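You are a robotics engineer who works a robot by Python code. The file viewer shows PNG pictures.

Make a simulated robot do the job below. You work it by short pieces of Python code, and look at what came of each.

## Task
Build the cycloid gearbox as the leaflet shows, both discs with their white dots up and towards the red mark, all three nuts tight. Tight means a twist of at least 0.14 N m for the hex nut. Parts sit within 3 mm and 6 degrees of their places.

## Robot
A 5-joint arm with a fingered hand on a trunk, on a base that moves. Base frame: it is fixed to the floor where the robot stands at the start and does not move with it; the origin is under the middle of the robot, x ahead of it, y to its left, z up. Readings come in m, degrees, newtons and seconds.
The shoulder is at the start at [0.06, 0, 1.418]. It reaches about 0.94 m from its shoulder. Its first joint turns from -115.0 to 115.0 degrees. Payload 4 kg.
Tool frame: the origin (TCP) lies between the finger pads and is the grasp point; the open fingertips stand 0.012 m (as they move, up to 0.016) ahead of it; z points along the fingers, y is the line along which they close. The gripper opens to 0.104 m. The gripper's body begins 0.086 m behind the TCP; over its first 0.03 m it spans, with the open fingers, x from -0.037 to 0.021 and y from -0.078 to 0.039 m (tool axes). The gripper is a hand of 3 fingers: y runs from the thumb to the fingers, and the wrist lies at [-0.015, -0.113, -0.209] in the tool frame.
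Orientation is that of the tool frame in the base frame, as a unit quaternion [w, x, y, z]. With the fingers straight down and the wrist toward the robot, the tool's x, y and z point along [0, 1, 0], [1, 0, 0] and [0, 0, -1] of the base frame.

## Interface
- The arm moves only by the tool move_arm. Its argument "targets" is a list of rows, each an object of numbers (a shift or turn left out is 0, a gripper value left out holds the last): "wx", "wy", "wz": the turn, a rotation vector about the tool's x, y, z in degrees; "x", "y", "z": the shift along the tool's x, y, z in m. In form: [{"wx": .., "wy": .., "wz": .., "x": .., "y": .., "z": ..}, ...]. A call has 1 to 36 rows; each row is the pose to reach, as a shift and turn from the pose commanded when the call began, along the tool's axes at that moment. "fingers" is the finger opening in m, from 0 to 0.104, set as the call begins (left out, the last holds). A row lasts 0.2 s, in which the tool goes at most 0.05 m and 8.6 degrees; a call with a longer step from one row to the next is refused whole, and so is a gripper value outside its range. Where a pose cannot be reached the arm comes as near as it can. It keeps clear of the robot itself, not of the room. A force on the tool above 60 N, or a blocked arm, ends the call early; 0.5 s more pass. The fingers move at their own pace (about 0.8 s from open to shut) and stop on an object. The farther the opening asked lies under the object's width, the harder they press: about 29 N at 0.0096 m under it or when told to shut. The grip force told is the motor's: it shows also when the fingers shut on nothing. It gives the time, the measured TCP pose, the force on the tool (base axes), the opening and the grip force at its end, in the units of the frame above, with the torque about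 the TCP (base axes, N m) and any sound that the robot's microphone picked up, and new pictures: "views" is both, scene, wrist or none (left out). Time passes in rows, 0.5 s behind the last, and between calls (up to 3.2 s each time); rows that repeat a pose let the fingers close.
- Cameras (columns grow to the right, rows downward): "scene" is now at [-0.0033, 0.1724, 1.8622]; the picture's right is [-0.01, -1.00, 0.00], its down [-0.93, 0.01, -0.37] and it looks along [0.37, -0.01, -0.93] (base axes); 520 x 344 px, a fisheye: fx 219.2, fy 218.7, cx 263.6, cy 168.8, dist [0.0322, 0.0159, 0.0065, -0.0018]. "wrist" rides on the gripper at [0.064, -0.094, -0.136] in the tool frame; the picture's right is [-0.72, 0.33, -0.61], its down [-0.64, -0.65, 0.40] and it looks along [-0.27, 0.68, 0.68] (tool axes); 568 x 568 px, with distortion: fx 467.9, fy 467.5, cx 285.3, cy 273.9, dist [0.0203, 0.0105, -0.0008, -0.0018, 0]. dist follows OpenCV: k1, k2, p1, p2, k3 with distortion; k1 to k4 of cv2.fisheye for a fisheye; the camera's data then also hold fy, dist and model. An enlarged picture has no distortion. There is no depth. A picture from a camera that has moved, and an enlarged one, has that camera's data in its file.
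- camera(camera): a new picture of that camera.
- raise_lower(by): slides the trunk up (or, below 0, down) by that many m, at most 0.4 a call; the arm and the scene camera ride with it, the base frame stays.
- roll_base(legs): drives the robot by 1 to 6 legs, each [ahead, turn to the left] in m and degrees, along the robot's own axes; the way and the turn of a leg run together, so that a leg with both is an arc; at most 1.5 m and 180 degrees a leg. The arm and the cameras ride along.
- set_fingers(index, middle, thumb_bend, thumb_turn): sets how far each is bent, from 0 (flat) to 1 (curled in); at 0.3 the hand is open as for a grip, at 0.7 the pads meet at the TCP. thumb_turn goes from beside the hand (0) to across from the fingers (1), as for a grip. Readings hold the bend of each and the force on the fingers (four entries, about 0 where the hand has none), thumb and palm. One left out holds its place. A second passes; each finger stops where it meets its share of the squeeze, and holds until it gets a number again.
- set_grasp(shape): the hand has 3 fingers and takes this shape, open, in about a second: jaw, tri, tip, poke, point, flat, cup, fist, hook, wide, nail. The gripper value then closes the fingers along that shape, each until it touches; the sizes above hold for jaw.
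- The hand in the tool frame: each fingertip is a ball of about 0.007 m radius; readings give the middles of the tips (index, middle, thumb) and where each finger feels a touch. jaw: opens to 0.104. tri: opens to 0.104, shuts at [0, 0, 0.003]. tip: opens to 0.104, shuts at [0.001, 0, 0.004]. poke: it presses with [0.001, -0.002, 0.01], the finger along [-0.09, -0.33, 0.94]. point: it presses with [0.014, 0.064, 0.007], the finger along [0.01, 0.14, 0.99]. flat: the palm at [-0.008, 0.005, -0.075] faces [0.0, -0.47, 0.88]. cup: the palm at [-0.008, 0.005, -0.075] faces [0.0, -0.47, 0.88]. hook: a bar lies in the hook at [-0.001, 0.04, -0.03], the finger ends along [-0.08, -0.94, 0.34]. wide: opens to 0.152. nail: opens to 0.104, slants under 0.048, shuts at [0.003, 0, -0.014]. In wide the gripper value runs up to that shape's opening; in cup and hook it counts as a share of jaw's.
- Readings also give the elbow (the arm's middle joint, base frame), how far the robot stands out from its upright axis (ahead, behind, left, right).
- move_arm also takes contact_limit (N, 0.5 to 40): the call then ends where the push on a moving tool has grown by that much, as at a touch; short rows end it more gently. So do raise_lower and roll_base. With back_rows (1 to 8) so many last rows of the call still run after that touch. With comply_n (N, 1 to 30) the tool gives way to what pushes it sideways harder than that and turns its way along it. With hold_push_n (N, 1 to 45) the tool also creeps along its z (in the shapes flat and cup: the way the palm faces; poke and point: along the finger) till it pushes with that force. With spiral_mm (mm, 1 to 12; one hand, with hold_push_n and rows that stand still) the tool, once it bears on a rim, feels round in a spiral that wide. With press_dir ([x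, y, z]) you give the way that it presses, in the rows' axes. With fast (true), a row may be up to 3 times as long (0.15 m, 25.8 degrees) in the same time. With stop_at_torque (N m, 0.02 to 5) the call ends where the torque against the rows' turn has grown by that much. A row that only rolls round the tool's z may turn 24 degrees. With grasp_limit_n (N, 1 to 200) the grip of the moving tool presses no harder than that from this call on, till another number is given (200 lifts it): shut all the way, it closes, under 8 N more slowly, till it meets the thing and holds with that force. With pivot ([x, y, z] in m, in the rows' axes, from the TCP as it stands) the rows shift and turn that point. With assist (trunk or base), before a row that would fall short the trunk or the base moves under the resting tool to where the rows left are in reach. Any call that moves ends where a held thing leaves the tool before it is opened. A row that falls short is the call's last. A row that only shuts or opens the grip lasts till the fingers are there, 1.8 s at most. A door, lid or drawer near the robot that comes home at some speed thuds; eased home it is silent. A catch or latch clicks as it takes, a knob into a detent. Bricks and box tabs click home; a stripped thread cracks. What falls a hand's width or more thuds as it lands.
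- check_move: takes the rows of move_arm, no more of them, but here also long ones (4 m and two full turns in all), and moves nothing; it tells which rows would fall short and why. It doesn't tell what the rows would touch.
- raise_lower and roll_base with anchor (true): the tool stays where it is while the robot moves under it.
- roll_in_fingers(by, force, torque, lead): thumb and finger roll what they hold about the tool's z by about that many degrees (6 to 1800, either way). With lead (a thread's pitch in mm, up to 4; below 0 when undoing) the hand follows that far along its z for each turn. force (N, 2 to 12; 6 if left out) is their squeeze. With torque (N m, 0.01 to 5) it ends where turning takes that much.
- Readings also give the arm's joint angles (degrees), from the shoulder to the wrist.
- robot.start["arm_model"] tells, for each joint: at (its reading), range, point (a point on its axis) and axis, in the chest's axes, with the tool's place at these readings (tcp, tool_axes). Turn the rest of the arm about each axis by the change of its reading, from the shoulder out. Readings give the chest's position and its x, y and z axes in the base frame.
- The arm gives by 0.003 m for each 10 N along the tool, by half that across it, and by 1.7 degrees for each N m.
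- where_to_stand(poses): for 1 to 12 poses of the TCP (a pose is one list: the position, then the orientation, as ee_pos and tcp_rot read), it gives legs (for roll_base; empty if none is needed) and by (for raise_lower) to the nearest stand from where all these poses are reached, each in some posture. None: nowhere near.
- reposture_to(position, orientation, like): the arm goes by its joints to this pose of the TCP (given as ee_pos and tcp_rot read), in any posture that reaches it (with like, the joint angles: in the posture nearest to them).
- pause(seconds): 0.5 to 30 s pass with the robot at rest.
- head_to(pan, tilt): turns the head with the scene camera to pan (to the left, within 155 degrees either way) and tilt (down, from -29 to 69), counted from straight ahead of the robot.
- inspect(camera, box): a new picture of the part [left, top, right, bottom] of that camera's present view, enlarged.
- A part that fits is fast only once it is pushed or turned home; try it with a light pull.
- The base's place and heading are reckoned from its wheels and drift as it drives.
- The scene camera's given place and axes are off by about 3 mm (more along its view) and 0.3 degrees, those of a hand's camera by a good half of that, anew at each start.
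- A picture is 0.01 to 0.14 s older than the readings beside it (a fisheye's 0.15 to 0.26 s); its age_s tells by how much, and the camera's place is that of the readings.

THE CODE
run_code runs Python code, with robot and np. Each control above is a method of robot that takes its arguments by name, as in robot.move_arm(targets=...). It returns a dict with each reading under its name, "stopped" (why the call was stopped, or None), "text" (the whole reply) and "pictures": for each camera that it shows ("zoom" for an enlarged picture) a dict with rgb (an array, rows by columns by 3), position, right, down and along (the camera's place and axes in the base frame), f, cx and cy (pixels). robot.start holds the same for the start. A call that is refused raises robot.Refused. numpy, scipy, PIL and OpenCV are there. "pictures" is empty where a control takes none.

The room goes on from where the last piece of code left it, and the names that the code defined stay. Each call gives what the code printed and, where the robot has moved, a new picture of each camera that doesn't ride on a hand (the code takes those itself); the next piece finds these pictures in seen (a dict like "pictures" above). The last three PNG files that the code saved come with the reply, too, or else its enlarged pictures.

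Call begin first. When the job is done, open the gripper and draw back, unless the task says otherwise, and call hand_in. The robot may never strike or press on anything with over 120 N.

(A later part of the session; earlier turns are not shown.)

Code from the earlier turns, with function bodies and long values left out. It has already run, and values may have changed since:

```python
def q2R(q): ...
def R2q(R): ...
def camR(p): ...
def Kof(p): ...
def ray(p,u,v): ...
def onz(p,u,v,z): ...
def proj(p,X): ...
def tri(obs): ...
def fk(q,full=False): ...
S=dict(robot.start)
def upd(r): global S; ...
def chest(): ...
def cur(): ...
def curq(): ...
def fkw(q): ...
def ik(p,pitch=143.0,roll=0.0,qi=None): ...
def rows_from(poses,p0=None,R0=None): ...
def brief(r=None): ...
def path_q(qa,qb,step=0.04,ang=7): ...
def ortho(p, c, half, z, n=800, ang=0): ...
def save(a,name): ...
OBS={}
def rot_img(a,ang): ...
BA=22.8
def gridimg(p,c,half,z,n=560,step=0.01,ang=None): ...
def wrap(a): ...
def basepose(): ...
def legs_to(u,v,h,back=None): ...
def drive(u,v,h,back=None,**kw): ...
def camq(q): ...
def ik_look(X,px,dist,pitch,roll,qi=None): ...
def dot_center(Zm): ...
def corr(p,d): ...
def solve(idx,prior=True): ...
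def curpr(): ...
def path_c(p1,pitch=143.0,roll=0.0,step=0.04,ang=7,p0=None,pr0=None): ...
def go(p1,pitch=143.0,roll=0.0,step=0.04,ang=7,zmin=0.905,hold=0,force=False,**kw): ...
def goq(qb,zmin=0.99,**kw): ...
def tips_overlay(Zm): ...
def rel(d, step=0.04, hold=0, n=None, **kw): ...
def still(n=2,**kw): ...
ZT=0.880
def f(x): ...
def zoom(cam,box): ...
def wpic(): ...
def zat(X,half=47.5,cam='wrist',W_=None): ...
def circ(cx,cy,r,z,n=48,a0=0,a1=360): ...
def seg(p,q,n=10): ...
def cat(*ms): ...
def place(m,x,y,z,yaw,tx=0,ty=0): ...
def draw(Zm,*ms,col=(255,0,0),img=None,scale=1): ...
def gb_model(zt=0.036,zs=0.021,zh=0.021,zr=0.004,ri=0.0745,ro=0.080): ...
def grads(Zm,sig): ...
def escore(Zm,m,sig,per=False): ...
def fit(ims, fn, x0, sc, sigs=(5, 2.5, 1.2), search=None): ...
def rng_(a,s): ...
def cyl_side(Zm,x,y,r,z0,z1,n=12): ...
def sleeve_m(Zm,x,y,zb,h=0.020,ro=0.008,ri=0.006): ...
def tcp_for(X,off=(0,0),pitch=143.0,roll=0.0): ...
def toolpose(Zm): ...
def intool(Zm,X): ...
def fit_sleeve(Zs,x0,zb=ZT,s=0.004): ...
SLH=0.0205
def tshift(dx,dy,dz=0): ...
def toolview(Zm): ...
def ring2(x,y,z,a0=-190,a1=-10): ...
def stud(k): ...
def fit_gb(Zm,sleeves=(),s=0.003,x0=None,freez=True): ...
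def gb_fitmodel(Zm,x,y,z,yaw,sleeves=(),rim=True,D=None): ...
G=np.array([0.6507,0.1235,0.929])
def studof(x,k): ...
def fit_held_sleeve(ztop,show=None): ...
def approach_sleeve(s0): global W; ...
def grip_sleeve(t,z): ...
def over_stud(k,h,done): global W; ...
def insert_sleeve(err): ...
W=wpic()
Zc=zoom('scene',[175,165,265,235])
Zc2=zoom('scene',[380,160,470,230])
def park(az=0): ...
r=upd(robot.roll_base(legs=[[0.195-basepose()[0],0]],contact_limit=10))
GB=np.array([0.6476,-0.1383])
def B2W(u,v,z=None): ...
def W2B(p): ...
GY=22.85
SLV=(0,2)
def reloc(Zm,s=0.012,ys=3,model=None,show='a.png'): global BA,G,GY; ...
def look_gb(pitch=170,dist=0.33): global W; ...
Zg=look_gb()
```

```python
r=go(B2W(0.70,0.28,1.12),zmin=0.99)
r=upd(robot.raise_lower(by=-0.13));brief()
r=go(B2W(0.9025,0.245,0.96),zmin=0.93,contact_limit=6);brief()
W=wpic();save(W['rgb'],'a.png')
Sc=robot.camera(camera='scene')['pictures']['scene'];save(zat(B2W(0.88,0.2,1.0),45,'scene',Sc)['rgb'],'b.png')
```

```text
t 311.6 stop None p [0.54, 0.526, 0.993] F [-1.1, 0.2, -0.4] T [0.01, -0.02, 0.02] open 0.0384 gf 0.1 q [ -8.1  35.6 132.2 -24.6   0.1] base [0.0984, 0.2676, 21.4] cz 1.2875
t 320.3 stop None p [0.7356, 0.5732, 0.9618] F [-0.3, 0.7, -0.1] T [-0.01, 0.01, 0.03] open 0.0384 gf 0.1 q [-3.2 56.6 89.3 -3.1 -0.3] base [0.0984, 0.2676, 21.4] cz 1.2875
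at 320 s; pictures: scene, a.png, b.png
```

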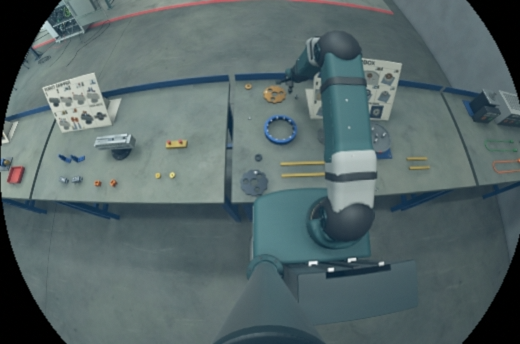

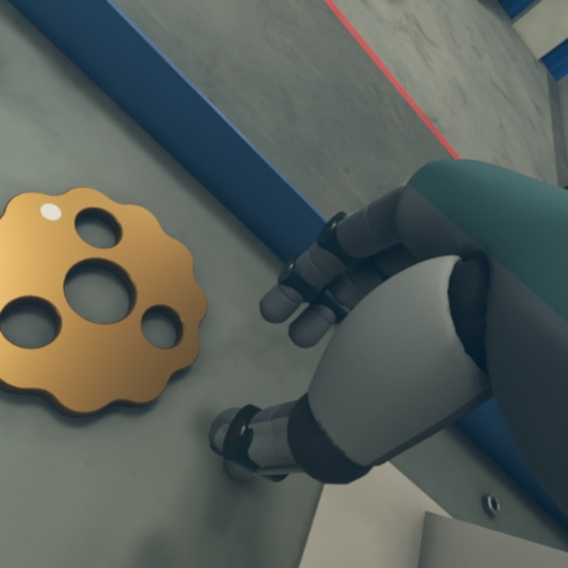

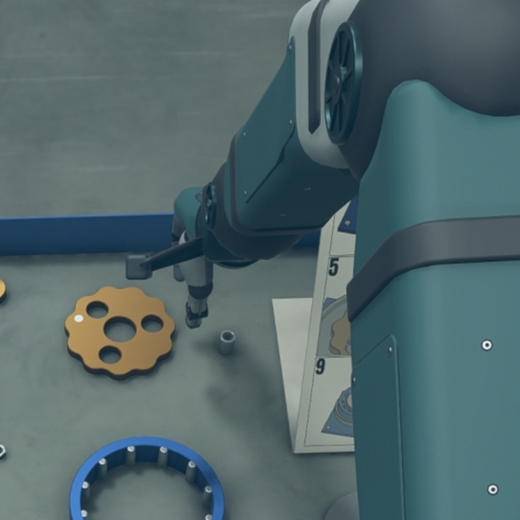

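```python
print('nut',W2B(onz(W,491,504,0.8835)))
print('foot corner',W2B(onz(W,390,463,0.882)),'edge',W2B(onz(W,300,566,0.882)),W2B(onz(W,445,514,0.882)))
print('lip foot',W2B(onz(W,566,548,0.88)),W2B(onz(W,455,425,0.88)),W2B(onz(W,12,2,0.88)))
Zn=zoom('wrist',[400,400,567,567]);save(Zn['rgb'],'a.png');OBS['nutC1']=Zn;OBS['wl']=W
print([W2B(onz(W,118,0,z)) for z in (0.92,0.93,0.94)])
```

```text
nut [ 0.9949 -0.      0.8835]
foot corner [0.9628 0.1039 0.882 ] edge [0.8788 0.1479 0.882 ] [0.9613 0.0466 0.882 ]
lip foot [ 1.0188 -0.1061  0.88  ] [1.0338 0.0441 0.88  ] [1.0338 0.4541 0.88  ]
[array([1.0526, 0.4122, 0.92  ]), array([1.0384, 0.4063, 0.93  ]), array([1.0242, 0.4004, 0.94  ])]
at 320 s; pictures: a.png
```

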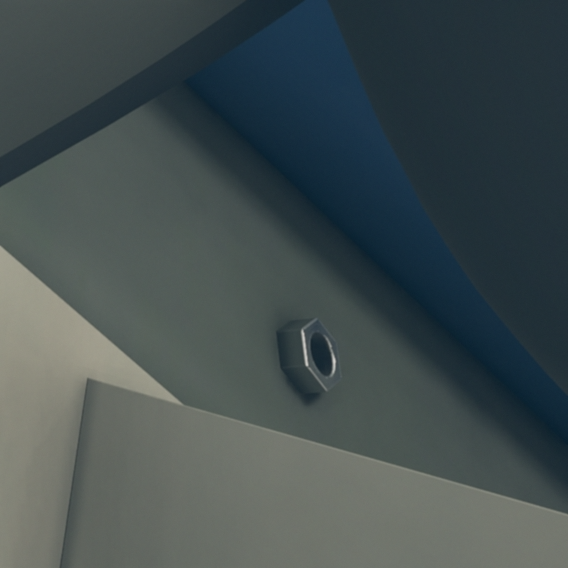

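```python
NUTC=np.array([0.995,0.0])
slA=B2W(0.9025,0.2041)
r=go(tcp_for([*slA,0.96],(-0.003,0)),zmin=0.93,contact_limit=3);brief()
W=wpic();Zs=zat([*slA,0.893],60);x,sc=fit_sleeve(Zs,slA,s=0.006);print(x,sc,intool(Zs,[*x,0.895]))
save(draw(Zs,sleeve_m(Zs,*x,ZT,SLH)),'a.png');save(W['rgb'],'c.png');OBS['wl2']=W;OBS['nutC2']=zat(B2W(*NUTC,0.883),80)
Sc=robot.camera(camera='scene')['pictures']['scene'];save(zat(B2W(0.88,0.2,1.0),35,'scene',Sc)['rgb'],'b.png')
```

```text
t 322.6 stop None p [0.7524, 0.5362, 0.9599] F [0.1, -0.3, -0.5] T [-0.02, 0.04, 0.01] open 0.0384 gf 0.0 q [ 0.4 56.9 89.  -3.2 -0.2] base [0.0984, 0.2676, 21.4] cz 1.2875
[0.751  0.5312] 0.11552168308577963 [-0.003  -0.0029  0.065 ]
at 323 s; pictures: scene, a.png, c.png, b.png
```

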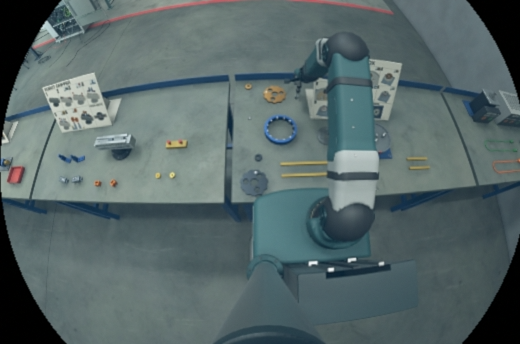

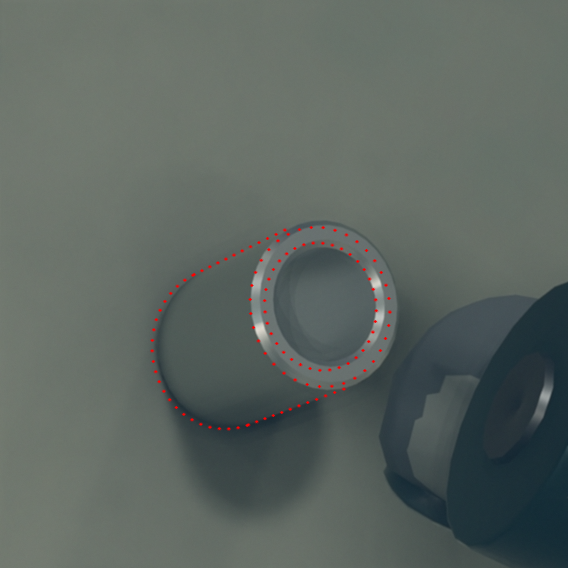

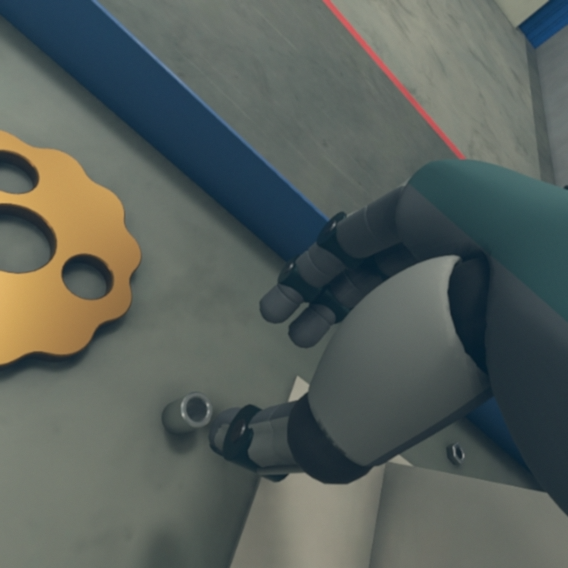

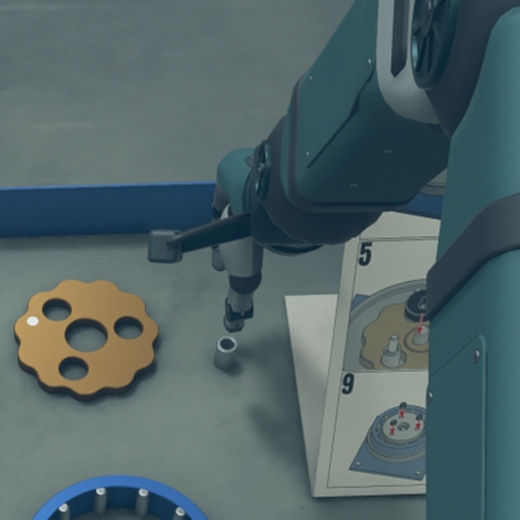

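```python
r=rel(tshift(-0.0005,-0.003));r=rel([0,0,-0.03],step=0.005,contact_limit=3);brief()
W=wpic();Zs2=zat([*x,0.893],60);x2,sc=fit_sleeve(Zs2,x);t=intool(Zs2,[*x2,0.895]);print(x2,sc,t)
save(draw(Zs2,sleeve_m(Zs2,*x2,ZT,SLH)),'a.png')
z=(toolpose(Zs2)[0][2]+cur()[0][2])/2
if np.hypot(t[0]+0.003,t[1])<0.003: h=grip_sleeve(t,z)
```

```text
t 325.2 stop None p [0.7511, 0.5334, 0.9281] F [1.7, 0.3, 0.1] T [0.0, -0.01, -0.01] open 0.0384 gf 0.1 q [ 0.4 60.8 87.7 -5.7 -0.2] base [0.0984, 0.2676, 21.4] cz 1.2875
[0.7517 0.5334] 0.10243577882973462 [-0.0018 -0.0004  0.0328]
t 327.2 stop None p [0.7483, 0.5346, 0.8993] F [0.2, 0.2, 0.0] T [-0.04, 0.01, 0.0] open 0.0384 gf 0.1 q [ 0.3 64.7 85.8 -7.7 -0.2] base [0.0984, 0.2676, 21.4] cz 1.2875
t 329.5 stop None p [0.7484, 0.5346, 0.8993] F [0.1, 0.5, 0.0] T [0.01, 0.0, -0.04] open 0.0057 gf 5.7 q [ 0.3 64.7 85.8 -7.7 -0.2] base [0.0984, 0.2676, 21.4] cz 1.2875
[[0.0023, 0.0051, 0.004], [-0.0086, 0.007, 0.0035], [-0.0011, -0.007, 0.0024]] [2.9, 4.2, 0.0, 0.0, 6.3, 0.1]
t 331.6 stop None p [0.7496, 0.5347, 1.0102] F [0.1, -0.4, -0.1] T [0.0, 0.05, -0.04] open 0.0075 gf 5.6 q [ 0.4 50.4 91.6  1.2 -0.2] base [0.0984, 0.2676, 21.4] cz 1.2875
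[[0.001, 0.0048, 0.0032], [-0.0093, 0.0064, 0.0044], [-0.0023, -0.0062, 0.0033]] [2.9, 5.6, 0.0, 0.0, 6.4, 0.0]
[-0.0034  0.0001 -0.0017] 0.10046226751278368
at 332 s; pictures: scene, a.png, b.png
```

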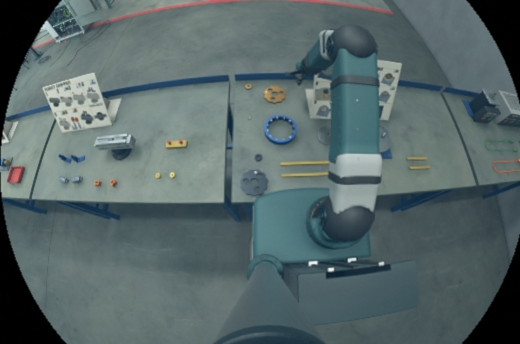

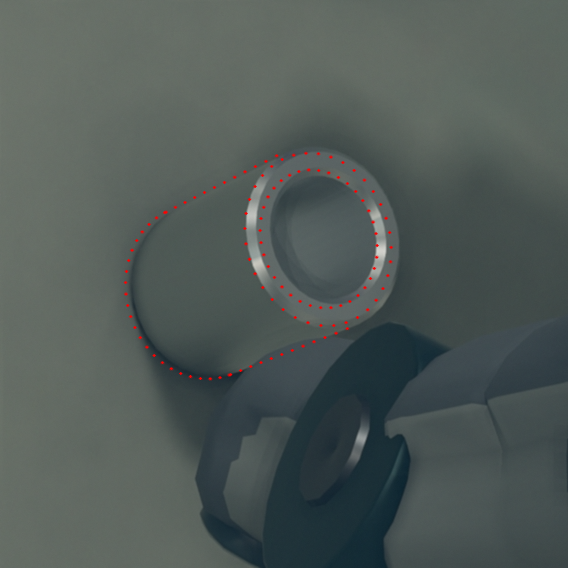

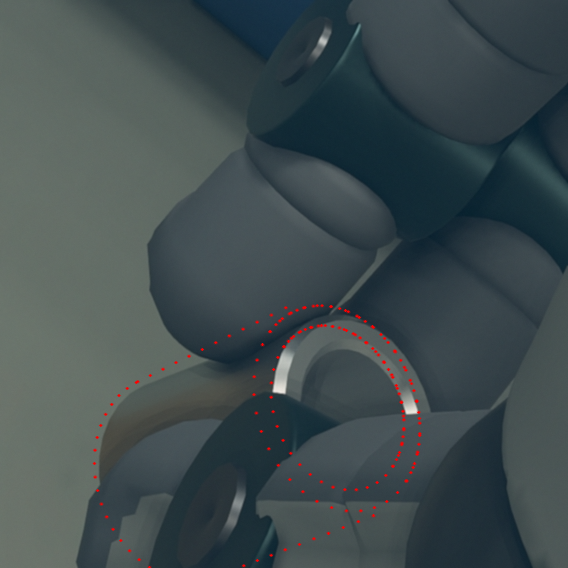

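```python
h=np.array([-0.005,0.0,-0.0017])
r=go(B2W(0.70,0.24,1.02),zmin=0.99)
r=go(B2W(0.62,0.05,1.02),zmin=0.99)
k=1
r=go(tcp_for([*stud(k),1.02],h[:2]),zmin=0.99)
r=go(tcp_for([*stud(k),0.997],h[:2]),zmin=0.975);brief()
W=wpic();Zg=zat(G+[0,0,0.02],190);x,sc=fit_gb(Zg,sleeves=SLV);print(x,sc)
save(draw(Zg,gb_fitmodel(Zg,*x,sleeves=SLV),scale=1.4),'a.png')
st=studof(x,k);pt,Rt=toolpose(Zg);err=st-(pt+Rt@(h+[0,0,SLH]));print('err',err)
T3=toolview(zoom('wrist',[215,290,325,400]));save(draw(T3,sleeve_m(T3,h[0],-h[1],-h[2]-SLH,SLH)),'b.png')
```

```text
t 337.9 stop None p [0.6151, 0.1297, 0.9984] F [0.6, -0.1, 0.1] T [0.02, 0.0, 0.01] open 0.0051 gf 5.1 q [ 42.2  37.3 125.4 -19.8   0.1] base [0.0984, 0.2676, 21.4] cz 1.2875
[ 0.6471  0.1203  0.9286 22.3373] 0.1184932177528355
err [ 0.0006 -0.0009 -0.0144]
at 338 s; pictures: scene, a.png, b.png
```

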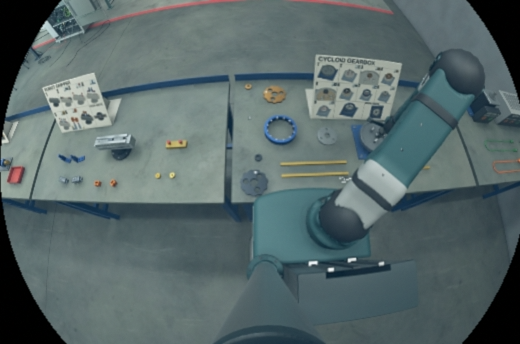

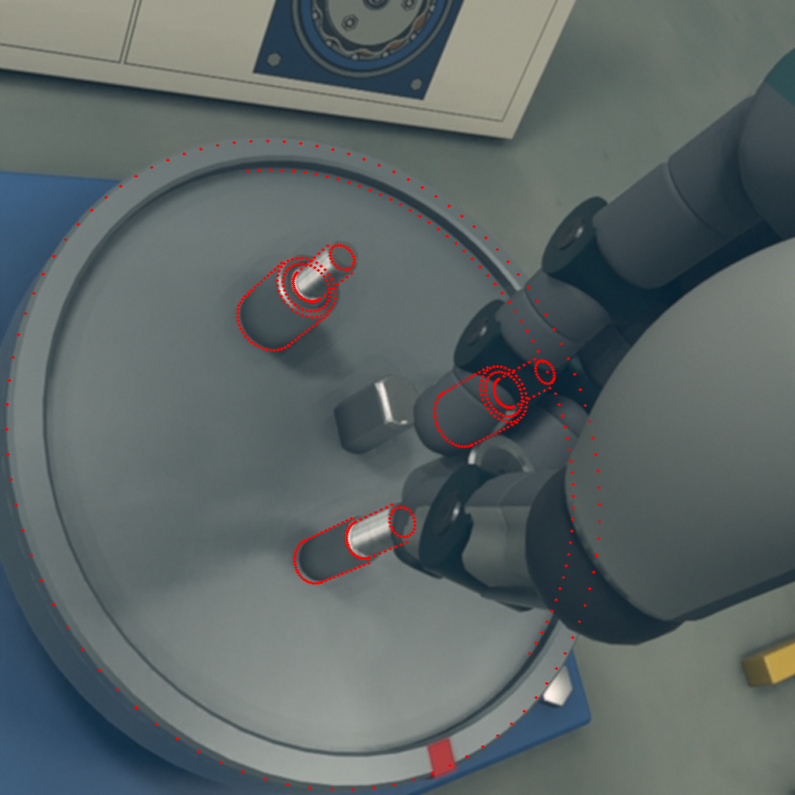

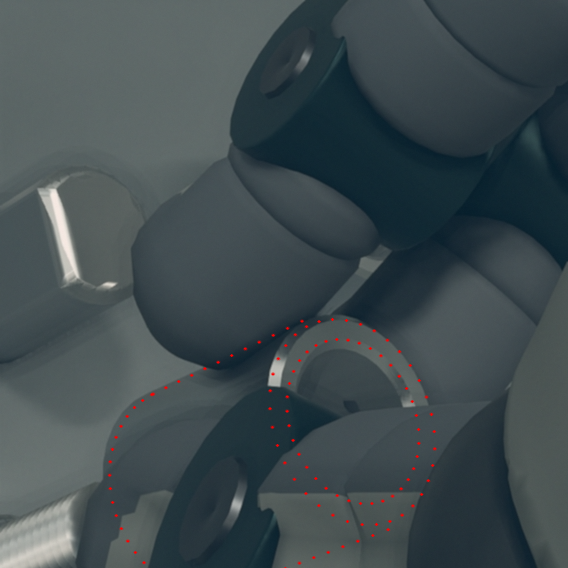

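```python
r=rel([err[0],err[1],0])
r=rel([0,0,err[2]+0.002]);brief()
r=rel([0,0,0.9605-cur()[0][2]],step=0.001,contact_limit=3);brief();print(S['touch'],S['finger forces'])
a=zoom('wrist',[170,260,370,460])['rgb']
if not r['stopped']:
    still(4,fingers=0.020);brief();print(S['text'].split('\n')[-1])
    r=rel([0,0,0.06],step=0.015);brief()
W=wpic();save(np.hstack([a,zat(G+[0,0,0.02],150)['rgb']]),'a.png')
```

```text
t 339.0 stop None p [0.6146, 0.1283, 0.987] F [-0.3, -0.1, -0.2] T [0.0, -0.03, 0.02] open 0.0051 gf 5.6 q [ 42.3  39.4 124.8 -21.3   0.1] base [0.0984, 0.2676, 21.4] cz 1.2875
t 344.7 stop None p [0.616, 0.1281, 0.9584] F [1.3, -0.3, -0.2] T [0.0, 0.01, -0.01] open 0.0038 gf 5.1 q [ 42.3  44.  123.2 -24.3   0. ] base [0.0984, 0.2676, 21.4] cz 1.2875
[[0.0005, 0.005, 0.0049], [-0.0088, 0.0077, 0.0042], [-0.0017, -0.0066, 0.0039]] [1.3, 6.0, 0.1, 0.0, 6.3, 0.0]
t 346.2 stop None p [0.616, 0.128, 0.9584] F [-0.1, -0.3, -0.4] T [0.01, -0.02, -0.01] open 0.021 gf 0.0 q [ 42.3  44.  123.2 -24.3   0. ] base [0.0984, 0.2676, 21.4] cz 1.2875
head pan, tilt: [-0.8, 68.2]
t 347.5 stop None p [0.6147, 0.1281, 1.0175] F [0.2, 0.3, 0.3] T [0.01, -0.04, -0.02] open 0.021 gf 0.0 q [ 42.4  34.  126.1 -17.2   0. ] base [0.0984, 0.2676, 21.4] cz 1.2875
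at 348 s; pictures: scene, a.png
```

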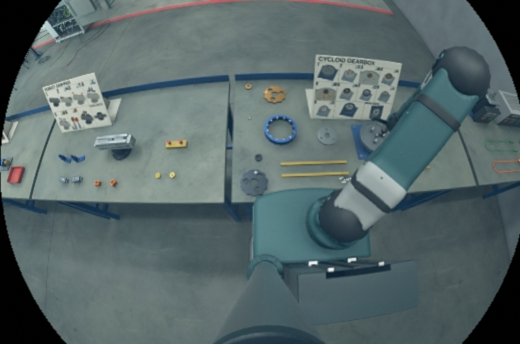

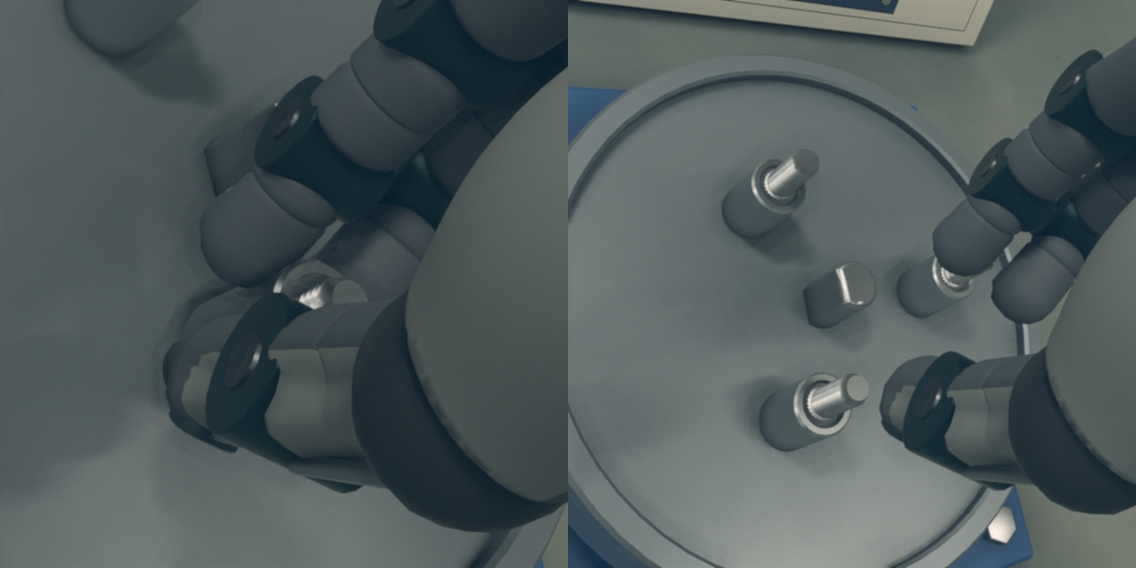

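```python
SLV=(0,1,2)
r=go(B2W(0.66,0.2,1.02),zmin=0.99)
r=upd(robot.set_grasp(shape='poke'));print(S['fingertips'],S['bend'])
r=go(B2W(0.95,0.43,0.99),130,zmin=0.96);brief()
W=wpic();save(W['rgb'],'a.png')
camO=B2W(0.988,0.444)
Zc=zat([*camO,0.885],55);save(Zc['rgb'],'b.png')
Sc=robot.camera(camera='scene')['pictures']['scene'];save(zat(B2W(0.95,0.42,0.98),35,'scene',Sc)['rgb'],'c.png')
```

```text
[[0.0025, 0.0035, 0.0045], [-0.0091, -0.0026, -0.0452], [0.0124, 0.0014, -0.0384]] [0.7, 0.91, 1.0, 0.93]
t 354.9 stop None p [0.7108, 0.7597, 0.9924] F [0.7, 0.2, 0.4] T [-0.03, 0.03, 0.0] open 0.0 gf 0.1 q [-17.6  61.1  79.   -9.9   0.1] base [0.0984, 0.2676, 21.4] cz 1.2875
at 355 s; pictures: scene, a.png, b.png, c.png
```

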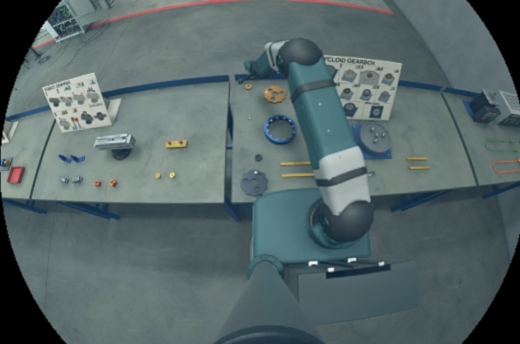

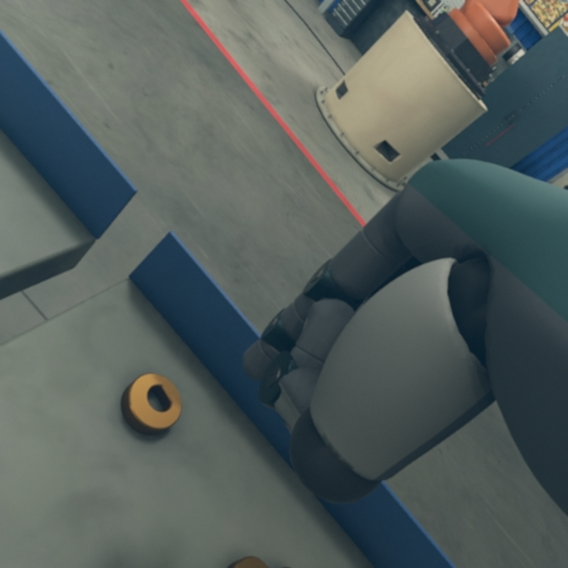

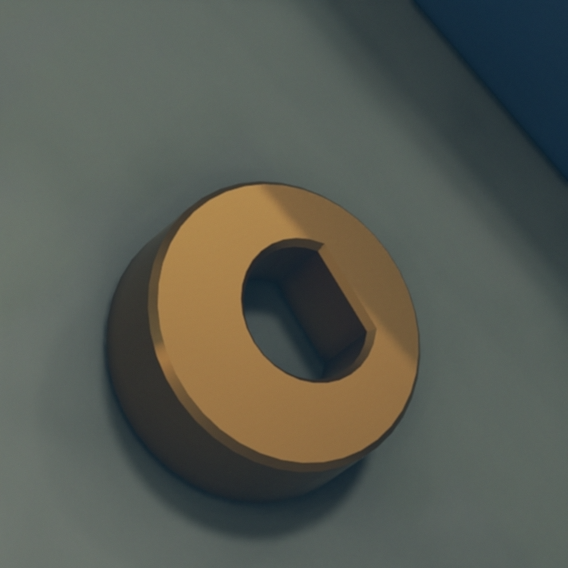

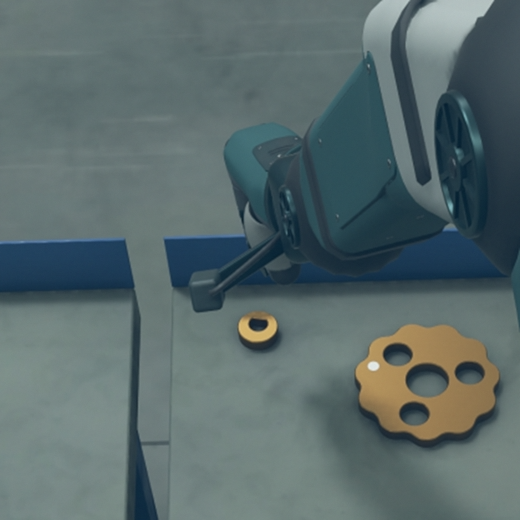

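```python
CD=dict(rh=0.008,df=0.0056,ro=0.0154,h=0.0098,e=0.0025)
def cam_m(x,y,zb,yaw,sgn,Zm=None,CD=None,tx=0,ty=0):
    # x,y: middle of the hole; yaw: the flat's normal; sgn -1 orange, +1 dark
    C=CD or globals()['CD'];a=np.degrees(np.arccos(C['df']/C['rh']));w=np.sqrt(C['rh']**2-C['df']**2)
    m=cat(circ(0,0,C['rh'],0,40,a,360-a),seg([C['df'],-w,0],[C['df'],w,0],24),circ(sgn*C['e'],0,C['ro'],0,72))
    m=place(m,x,y,zb+C['h'],yaw,tx,ty)
    if Zm is not None:
        cx,cy=x+sgn*C['e']*np.cos(np.radians(yaw)),y+sgn*C['e']*np.sin(np.radians(yaw))
        m=cat(m,cyl_side(Zm,cx,cy,0.016,zb+0.0006,zb+C['h']-0.0006,6))
    return m
p=onz(Zc,312,310,0.89)
x,sc=fit(Zc,lambda x:cam_m(x[0],x[1],ZT,x[2],-1),[p[0],p[1],GY-12],[5e-4,5e-4,3],search=[rng_(0.002,0.0005)]*2);print(x,sc)
y,sc=fit(Zc,lambda y:cam_m(y[0],y[1],ZT,y[2],-1,Zc,dict(rh=y[3],df=y[4],ro=y[5],h=y[6],e=y[7])),[*x,0.008,0.0056,0.0154,0.0098,0.0025],[2e-4,2e-4,1,1e-4,1e-4,1e-4,3e-4,1e-4],sigs=(3,2,1.2));print(y[:3],y[3:]*1000,sc,W2B(y[:2]),y[2]-GY)
save(draw(Zc,cam_m(y[0],y[1],ZT,y[2],-1,Zc,dict(rh=y[3],df=y[4],ro=y[5],h=y[6],e=y[7]))),'a.png')
print('lip',W2B(onz(W,130,277,0.88)),W2B(onz(W,372,566,0.88)),[W2B(onz(W,168,233,z)) for z in (0.92,0.93,0.94)])
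```

```text
[ 0.7393  0.784  10.0839] 0.3066835950723854
[ 0.7394  0.784  11.1977] [ 8.0378  4.8173 15.3095  9.7175  2.4927] 0.34914486903486647 [0.9849 0.4404] -11.207594196787166
lip [1.0357 0.51   0.88  ] [1.0344 0.264  0.88  ] [array([1.0443, 0.5135, 0.92  ]), array([1.0317, 0.5103, 0.93  ]), array([1.0191, 0.5072, 0.94  ])]
at 355 s; pictures: a.png
```

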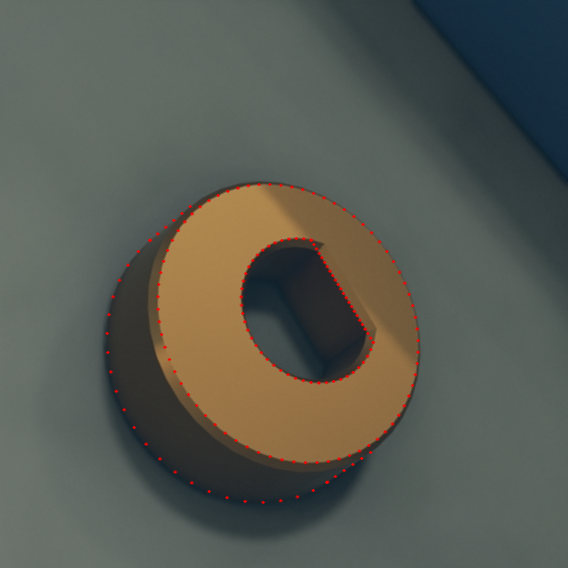

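```python
CD=dict(rh=0.008,df=0.0059,ro=0.01535,h=0.0098,e=0.0025)
tipc=np.array(S['fingertips'][0])
hole=y[:2]-0.001*np.array([np.cos(np.radians(y[2])),np.sin(np.radians(y[2]))])
r=go(tcp_for([*hole,0.93],tipc,128),128,zmin=0.895,contact_limit=3);brief()
r=go(tcp_for([*hole,0.906],tipc,128),128,zmin=None,contact_limit=2);brief()
W=wpic();Zc=zat([*hole,0.89],70)
x,sc=fit(Zc,lambda x:cam_m(x[0],x[1],ZT,x[2],-1),y[:3],[5e-4,5e-4,3],search=[rng_(0.003,0.0005)]*2);print(x,sc)
pt,Rt=toolpose(Zc);print(pt+Rt@np.array(S['fingertips'][0]),hole)
save(draw(Zc,cam_m(x[0],x[1],ZT,x[2],-1),img=tips_overlay(Zc)),'a.png')
Sc=robot.camera(camera='scene')['pictures']['scene'];save(zat(B2W(0.97,0.43,0.93),30,'scene',Sc)['rgb'],'c.png')
```

```text
t 358.1 stop None p [0.7394, 0.7828, 0.9326] F [-0.4, 0.2, 0.0] T [-0.01, -0.01, -0.03] open 0.0 gf 0.0 q [-17.6  74.1  64.5 -11.1   0. ] base [0.0984, 0.2676, 21.4] cz 1.2875
t 360.2 stop None p [0.7394, 0.7807, 0.9076] F [0.7, -0.8, -0.1] T [-0.01, -0.02, 0.02] open 0.0 gf 0.1 q [-17.5  77.7  61.3 -11.    0.1] base [0.0984, 0.2676, 21.4] cz 1.2875
[ 0.7384  0.7828 12.795 ] 0.252555356765604
[0.7385 0.7817 0.9056] [0.7384 0.7838]
at 360 s; pictures: scene, a.png, c.png
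```

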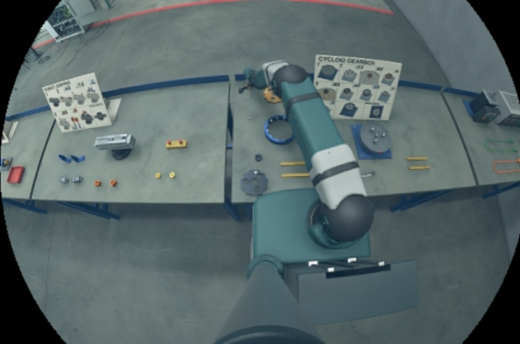

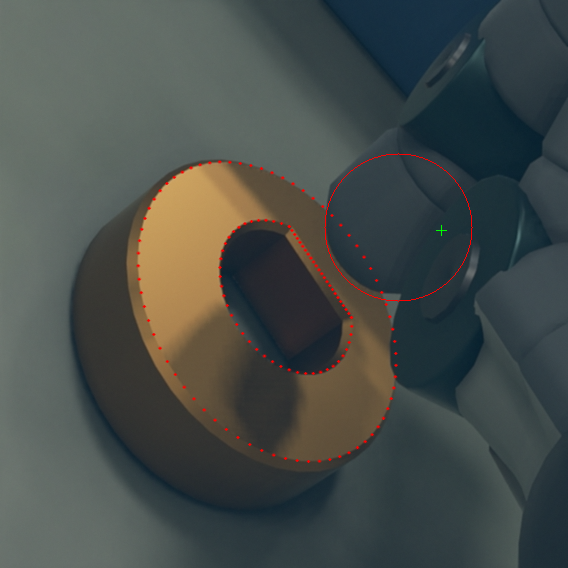

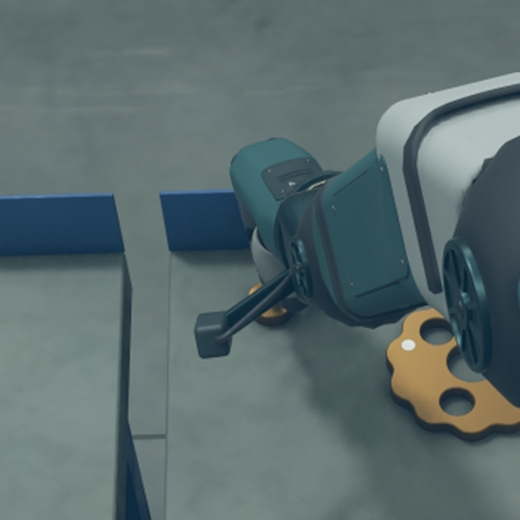

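```python
r=rel([-0.0008,0.0008,0]);r=rel([0,0,-0.0135],step=0.0007,contact_limit=1.8);brief();print(S.get('touch'),S['finger forces'])
a=zoom('wrist',[170,260,370,460])['rgb']
d=B2W(0.905,0.435)-B2W(0.985,0.440)
r=rel([d[0],d[1],0.0003],step=0.004,contact_limit=4);brief();print(S.get('touch'),S['finger forces'])
b=zoom('wrist',[170,260,370,460])['rgb']
r=rel([0,0,0.03],step=0.005);brief()
save(np.hstack([a,b,zoom('wrist',[140,260,340,460])['rgb']]),'a.png')
```

```text
STOP stopped in row 18: the force on the tool changed by as much as was asked; the commanded pose now lies on the row's line, as far along as the tool got
t 364.6 stop stopped in row 18: the force on the tool changed by as much as was asked; the commanded pose now lies on the row's line, as far along as the tool got p [0.7395, 0.783, 0.899] F [0.7, -1.0, -0.2] T [-0.02, 0.01, -0.02] open 0.0 gf 0.0 q [-17.6  79.1  60.  -11.1   0.2] base [0.0984, 0.2676, 21.4] cz 1.2875
[[0.0005, 0.005, 0.0049], [-0.0088, 0.0077, 0.0042], [-0.0017, -0.0066, 0.0039]] [0.0, 0.0, 0.0, 0.0, 0.0, 0.0]
t 369.2 stop None p [0.6684, 0.7455, 0.8995] F [0.3, -0.1, 0.0] T [0.01, 0.0, -0.03] open 0.0 gf 0.0 q [-18.9  69.4  83.9 -25.2   0. ] base [0.0984, 0.2676, 21.4] cz 1.2875
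[[0.0005, 0.005, 0.0049], [-0.0088, 0.0077, 0.0042], [-0.0017, -0.0066, 0.0039]] [0.0, 0.0, 0.0, 0.1, 0.0, 0.1]
t 370.7 stop None p [0.6673, 0.746, 0.9295] F [0.4, 0.8, -0.1] T [0.04, 0.0, 0.02] open 0.0 gf 0.0 q [-19.   64.9  86.9 -23.7   0. ] base [0.0984, 0.2676, 21.4] cz 1.2875
at 371 s; pictures: scene, a.png
```

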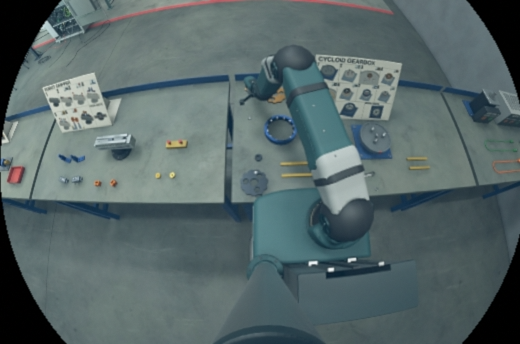

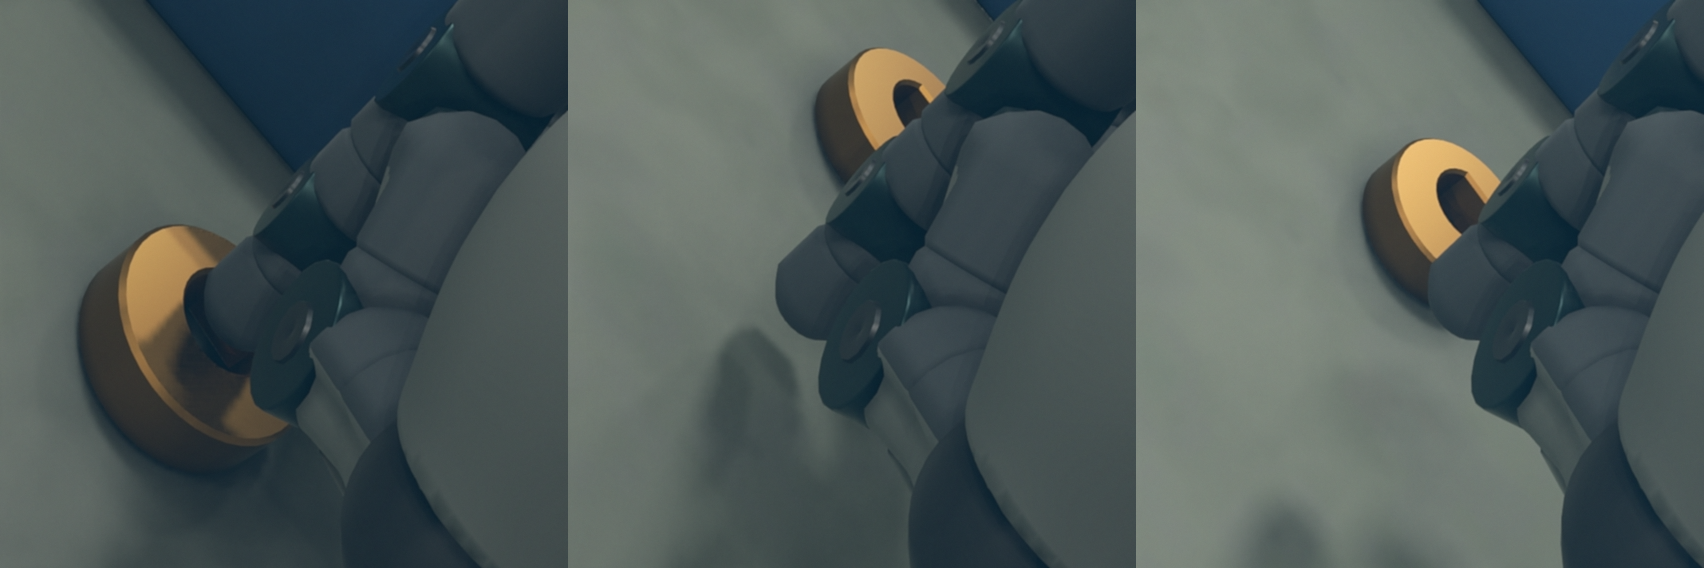

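```python
def upd(r):
    global S
    S.pop('touch',None);S.pop('mean force',None)
    for k,v in r.items():
        if k not in ('pictures',): S[k]=v
    return r
r=go(tcp_for([*hole,0.915],tipc,126),126,zmin=None,contact_limit=4);brief()
W=wpic();Zc=zat([*hole,0.89],70)
x,sc=fit(Zc,lambda x:cam_m(x[0],x[1],ZT,x[2],-1),y[:3],[5e-4,5e-4,3],search=[rng_(0.003,0.0005)]*2);print(x,sc)
pt,Rt=toolpose(Zc);tp=pt+Rt@np.array(S['fingertips'][0]);print(tp)
hole=x[:2]-0.001*np.array([np.cos(np.radians(x[2])),np.sin(np.radians(x[2]))])
r=rel([*(hole-tp[:2]),0]);r=rel([0,0,0.8925-tp[2]],step=0.001,hold=2,contact_limit=4);brief();print(S.get('touch'),S['finger forces'],S.get('mean force'))
Zc=zoom('wrist',[170,260,370,460]);pt,Rt=toolpose(Zc);print(pt+Rt@np.array(S['fingertips'][0]));save(Zc['rgb'],'a.png')
```

```text
t 374.4 stop None p [0.7414, 0.7821, 0.9184] F [0.6, 0.0, -1.1] T [-0.01, -0.01, -0.01] open 0.0 gf 0.1 q [-17.5  76.3  63.1 -13.1  -0.4] base [0.0984, 0.2676, 21.4] cz 1.2875
[ 0.7412  0.7816 12.1664] 0.019487310548160088
[0.7402 0.7831 0.916 ]
t 380.2 stop None p [0.7403, 0.7819, 0.8961] F [0.9, 0.1, -1.6] T [-0.02, 0.03, 0.02] open 0.0 gf 0.1 q [-17.5  79.6  60.7 -14.   -0.4] base [0.0984, 0.2676, 21.4] cz 1.2875
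None [0.0, 0.0, 0.0, 0.0, 0.0, 0.0] [-0.19, -0.13, -0.27]
[0.7403 0.7828 0.8917]
at 380 s; pictures: scene, a.png
```

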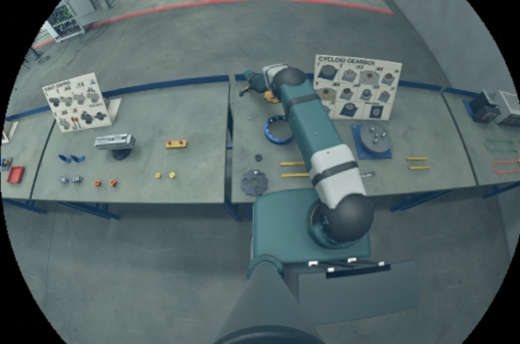

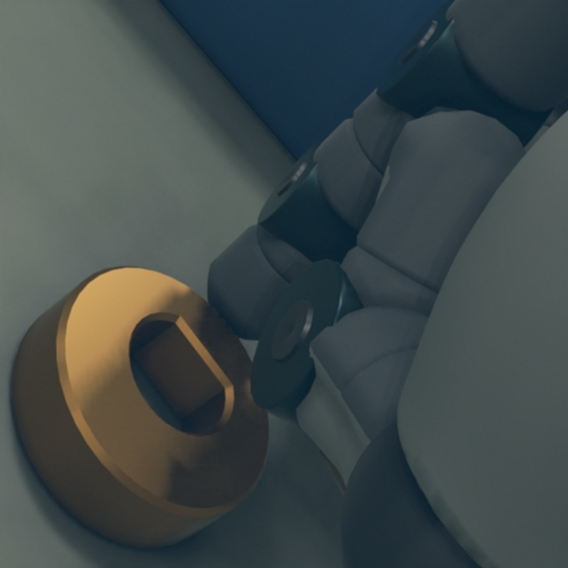

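```python
def fit_cam(Zm,x0,sgn,zb=ZT,s=0.003,ys=0,side=False):
    srch=[rng_(s,0.0006)]*2+([rng_(ys,8)] if ys else [])
    return fit(Zm,lambda x:cam_m(x[0],x[1],zb,x[2],sgn,Zm if side else None),x0,[5e-4,5e-4,3],search=srch)
p=onz(Zc,183,375,0.8898)
x,sc=fit_cam(Zc,[p[0],p[1],12],-1,ys=16);print(x,sc,W2B(x[:2]))
tp=pt+Rt@np.array(S['fingertips'][0])
hole=x[:2]-0.001*np.array([np.cos(np.radians(x[2])),np.sin(np.radians(x[2]))])
assert sc>0.15
r=rel([0,0,0.012]);r=rel([*(hole-tp[:2]),0],step=0.01);r=rel([0,0,0.8925-tp[2]-0.012],step=0.001,hold=2,contact_limit=4);brief();print(S.get('touch'),S['finger forces'],S.get('mean force'))
Zc=zoom('wrist',[170,260,370,460]);pt,Rt=toolpose(Zc);print(pt+Rt@np.array(S['fingertips'][0]));save(Zc['rgb'],'a.png')
```

```text
[ 0.7201  0.7765 17.6838] 0.2661037487066937 [0.9642 0.4408]
t 384.9 stop None p [0.7182, 0.7746, 0.893] F [-0.6, -0.3, 1.3] T [-0.03, 0.01, 0.0] open 0.0 gf 0.1 q [-18.1  76.8  67.8 -18.3   0. ] base [0.0984, 0.2676, 21.4] cz 1.2875
[[0.0006, -0.0001, 0.0046], None, None] [1.7, 0.0, 0.1, 0.0, 0.0, 0.0] [0.14, -0.24, 1.0]
[0.7188 0.7755 0.8914]
at 385 s; pictures: scene, a.png
```

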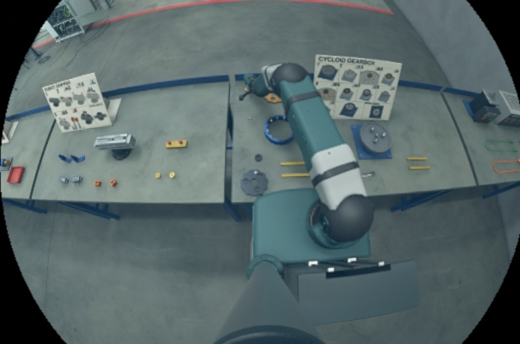

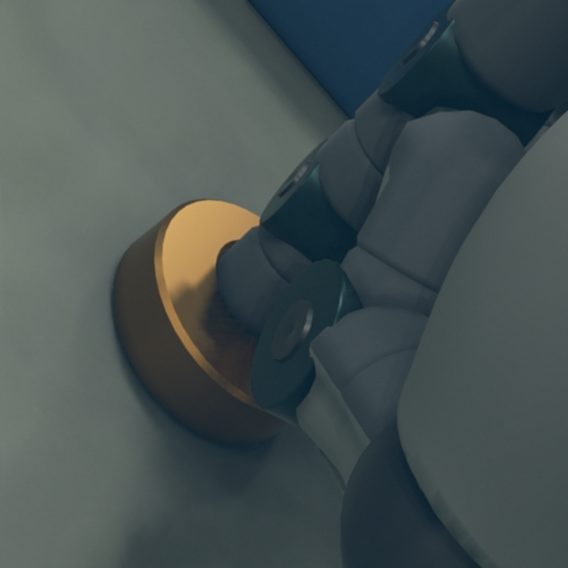

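```python
d=B2W(0.900,0.435)-B2W(0.9642,0.4408)
r=rel([d[0],d[1],0.0007],step=0.004,contact_limit=6);brief();print(S.get('touch'),S['finger forces'])
b=zoom('wrist',[170,260,370,460])['rgb']
r=rel([0,0,0.03],step=0.005);brief()
save(np.hstack([b,zoom('wrist',[140,260,340,460])['rgb']]),'a.png')
```

```text
t 388.7 stop None p [0.6617, 0.7447, 0.8951] F [-0.8, -1.0, 0.1] T [-0.02, 0.03, -0.04] open 0.0 gf 0.2 q [-19.2  69.6  86.  -29.4   0.2] base [0.0984, 0.2676, 21.4] cz 1.2875
None [0.2, 0.1, 0.0, 0.0, 0.0, 0.0]
t 390.3 stop None p [0.6608, 0.7454, 0.9257] F [-0.1, 0.9, -0.5] T [-0.01, -0.02, -0.01] open 0.0 gf 0.1 q [-19.2  65.2  88.9 -27.9   0.3] base [0.0984, 0.2676, 21.4] cz 1.2875
at 390 s; pictures: scene, a.png
```

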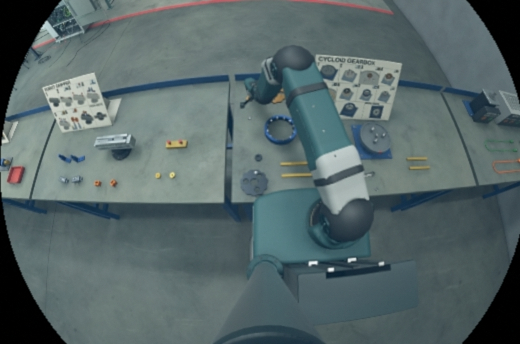

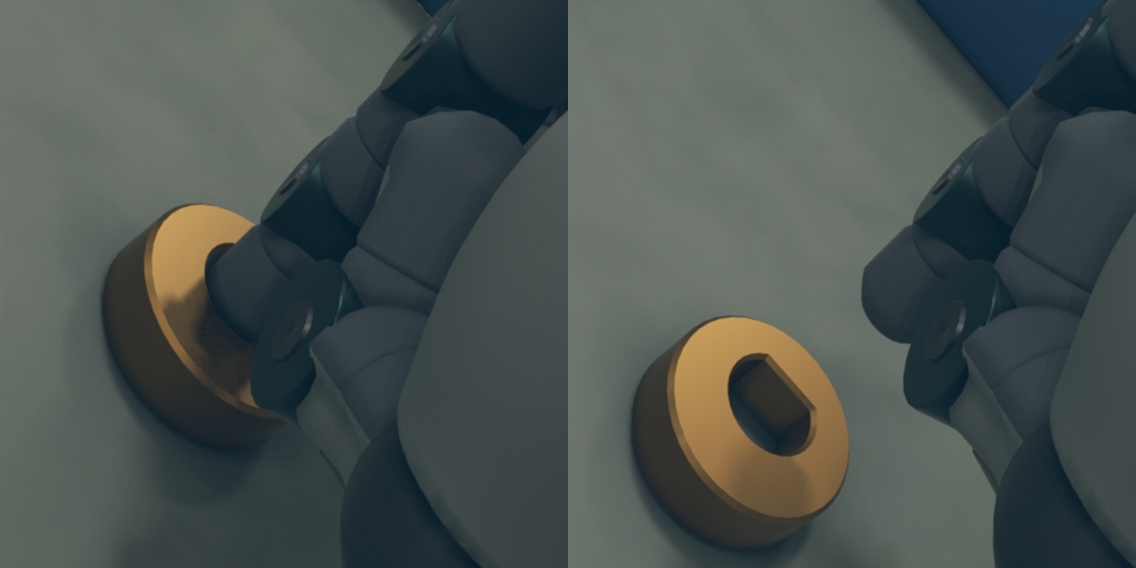

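```python
def tyaw(R=None):
    R=cur()[1] if R is None else R
    return np.degrees(np.arctan2(R[1,1],R[0,1]))
def cam_center(x,sgn): return x[:2]+sgn*0.0025*np.array([np.cos(np.radians(x[2])),np.sin(np.radians(x[2]))])
r=go(B2W(0.899,0.435,0.96),143,zmin=0.90)
upd(robot.set_grasp(shape='tip'));still(3,fingers=0.048)
r=go(B2W(0.899,0.435,0.925),143,zmin=0.90)
W=wpic();Zc=zat(B2W(0.90,0.435,0.887),70)
x,sc=fit_cam(Zc,[*B2W(0.901,0.435),GY],-1,s=0.004,ys=24);print(x,sc,W2B(x[:2]),x[2]-GY,tyaw()-GY,intool(Zc,[*cam_center(x,-1),0.887]))
save(draw(Zc,cam_m(x[0],x[1],ZT,x[2],-1)),'a.png');print(S['fingertips'])
```

```text
[ 0.6622  0.7463 25.3071] 0.2245264041077718 [0.8992 0.4349] 2.9018817720836623 18.30826953768675 [ 0.0007 -0.003   0.0385]
[[-0.0003, 0.0307, 0.0045], [-0.0089, -0.004, -0.0465], [0.0002, -0.0319, 0.002]]
at 395 s; pictures: scene, a.png
```

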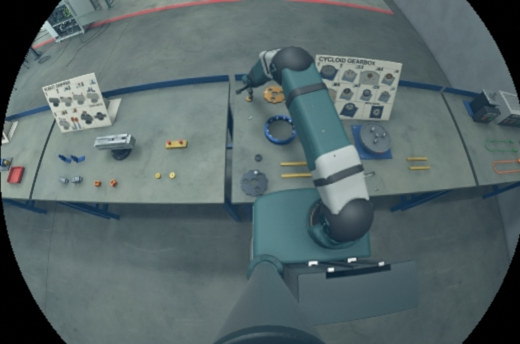

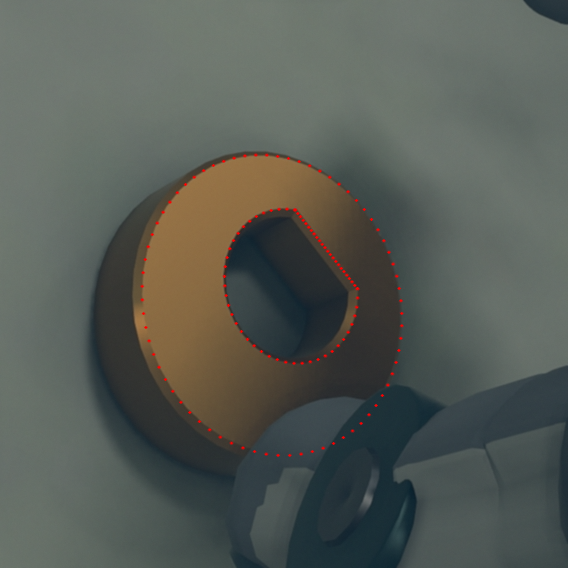

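```python
r=rel(tshift(0.0007,-0.0025));r=rel([0,0,-0.025],step=0.01)
r=rel([0,0,-0.012],step=0.001,contact_limit=3);brief();print(S.get('touch'),S['finger forces'])
r=rel([0,0,0.0008]);brief()
a=zoom('wrist',[170,260,370,460])['rgb']
r=upd(robot.roll_in_fingers(by=-30,force=4));print(r['text'])
Zc=zoom('wrist',[170,260,370,460]);save(np.hstack([a,Zc['rgb']]),'a.png')
```

```text
STOP stopped in row 11: the force on the tool changed by as much as was asked; the commanded pose now lies on the row's line, as far along as the tool got
t 399.6 stop stopped in row 11: the force on the tool changed by as much as was asked; the commanded pose now lies on the row's line, as far along as the tool got p [0.6611, 0.7441, 0.892] F [0.4, 0.3, 1.5] T [0.02, -0.04, -0.01] open 0.047 gf 0.1 q [-19.3  70.   74.5  -1.6  -0.4] base [0.0984, 0.2676, 21.4] cz 1.2875
[[0.0031, 0.034, 0.012], None, None] [1.1, 0.1, 0.0, 0.1, 0.1, 0.1]
t 399.9 stop None p [0.6609, 0.7443, 0.892] F [-0.3, 0.3, 0.3] T [0.03, -0.01, -0.02] open 0.047 gf 0.0 q [-19.3  70.   74.5  -1.6  -0.4] base [0.0984, 0.2676, 21.4] cz 1.2875
clock: 407.2
ee_pos: [0.6604, 0.7452, 0.8921]
tcp_rot: [0.003, 0.418, 0.909, -0.001]
wrist_force: [-0.7, 0.1, 0.4]
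mean force: [0.1, 0.25, 1.18]
torque: [-0.02, 0.03, 0.01]
opening: 0.0357
grasp_force: 0.1
shape: tip
bend: [0.56, 0.93, 0.56, 1.0]
finger forces: [0.3, 0.0, 0.0, 0.0, 0.4, 0.1]
fingertips: [[0.0013, 0.0255, 0.004], [-0.009, -0.0032, -0.0466], [-0.0013, -0.0269, 0.0035]]
touch: [[0.0033, 0.0269, 0.0118], -, [0.0035, -0.0313, 0.0124]]
joint angles: [-19.3, 69.9, 0.0, 74.7, 0.0, -1.6, -0.3]
elbow: [0.4029, 0.5051, 1.3714]
trunk travel left (down, up): [-0.8, 0.19]
robot x, y, heading: [0.0984, 0.2676, 21.4]
stands out: [0.745, 0.286, 0.326, 0.326]
chest position: [0.0961, 0.2691, 1.2875]
chest axes: [[0.9325, 0.361, 0.0], [-0.361, 0.9325, -0.0001], [-0.0001, 0.0001, 1.0]]
head pan, tilt: [-0.8, 68.2]
fingers rolled: -27.0
strokes: 2
at 407 s; pictures: scene, a.png
```

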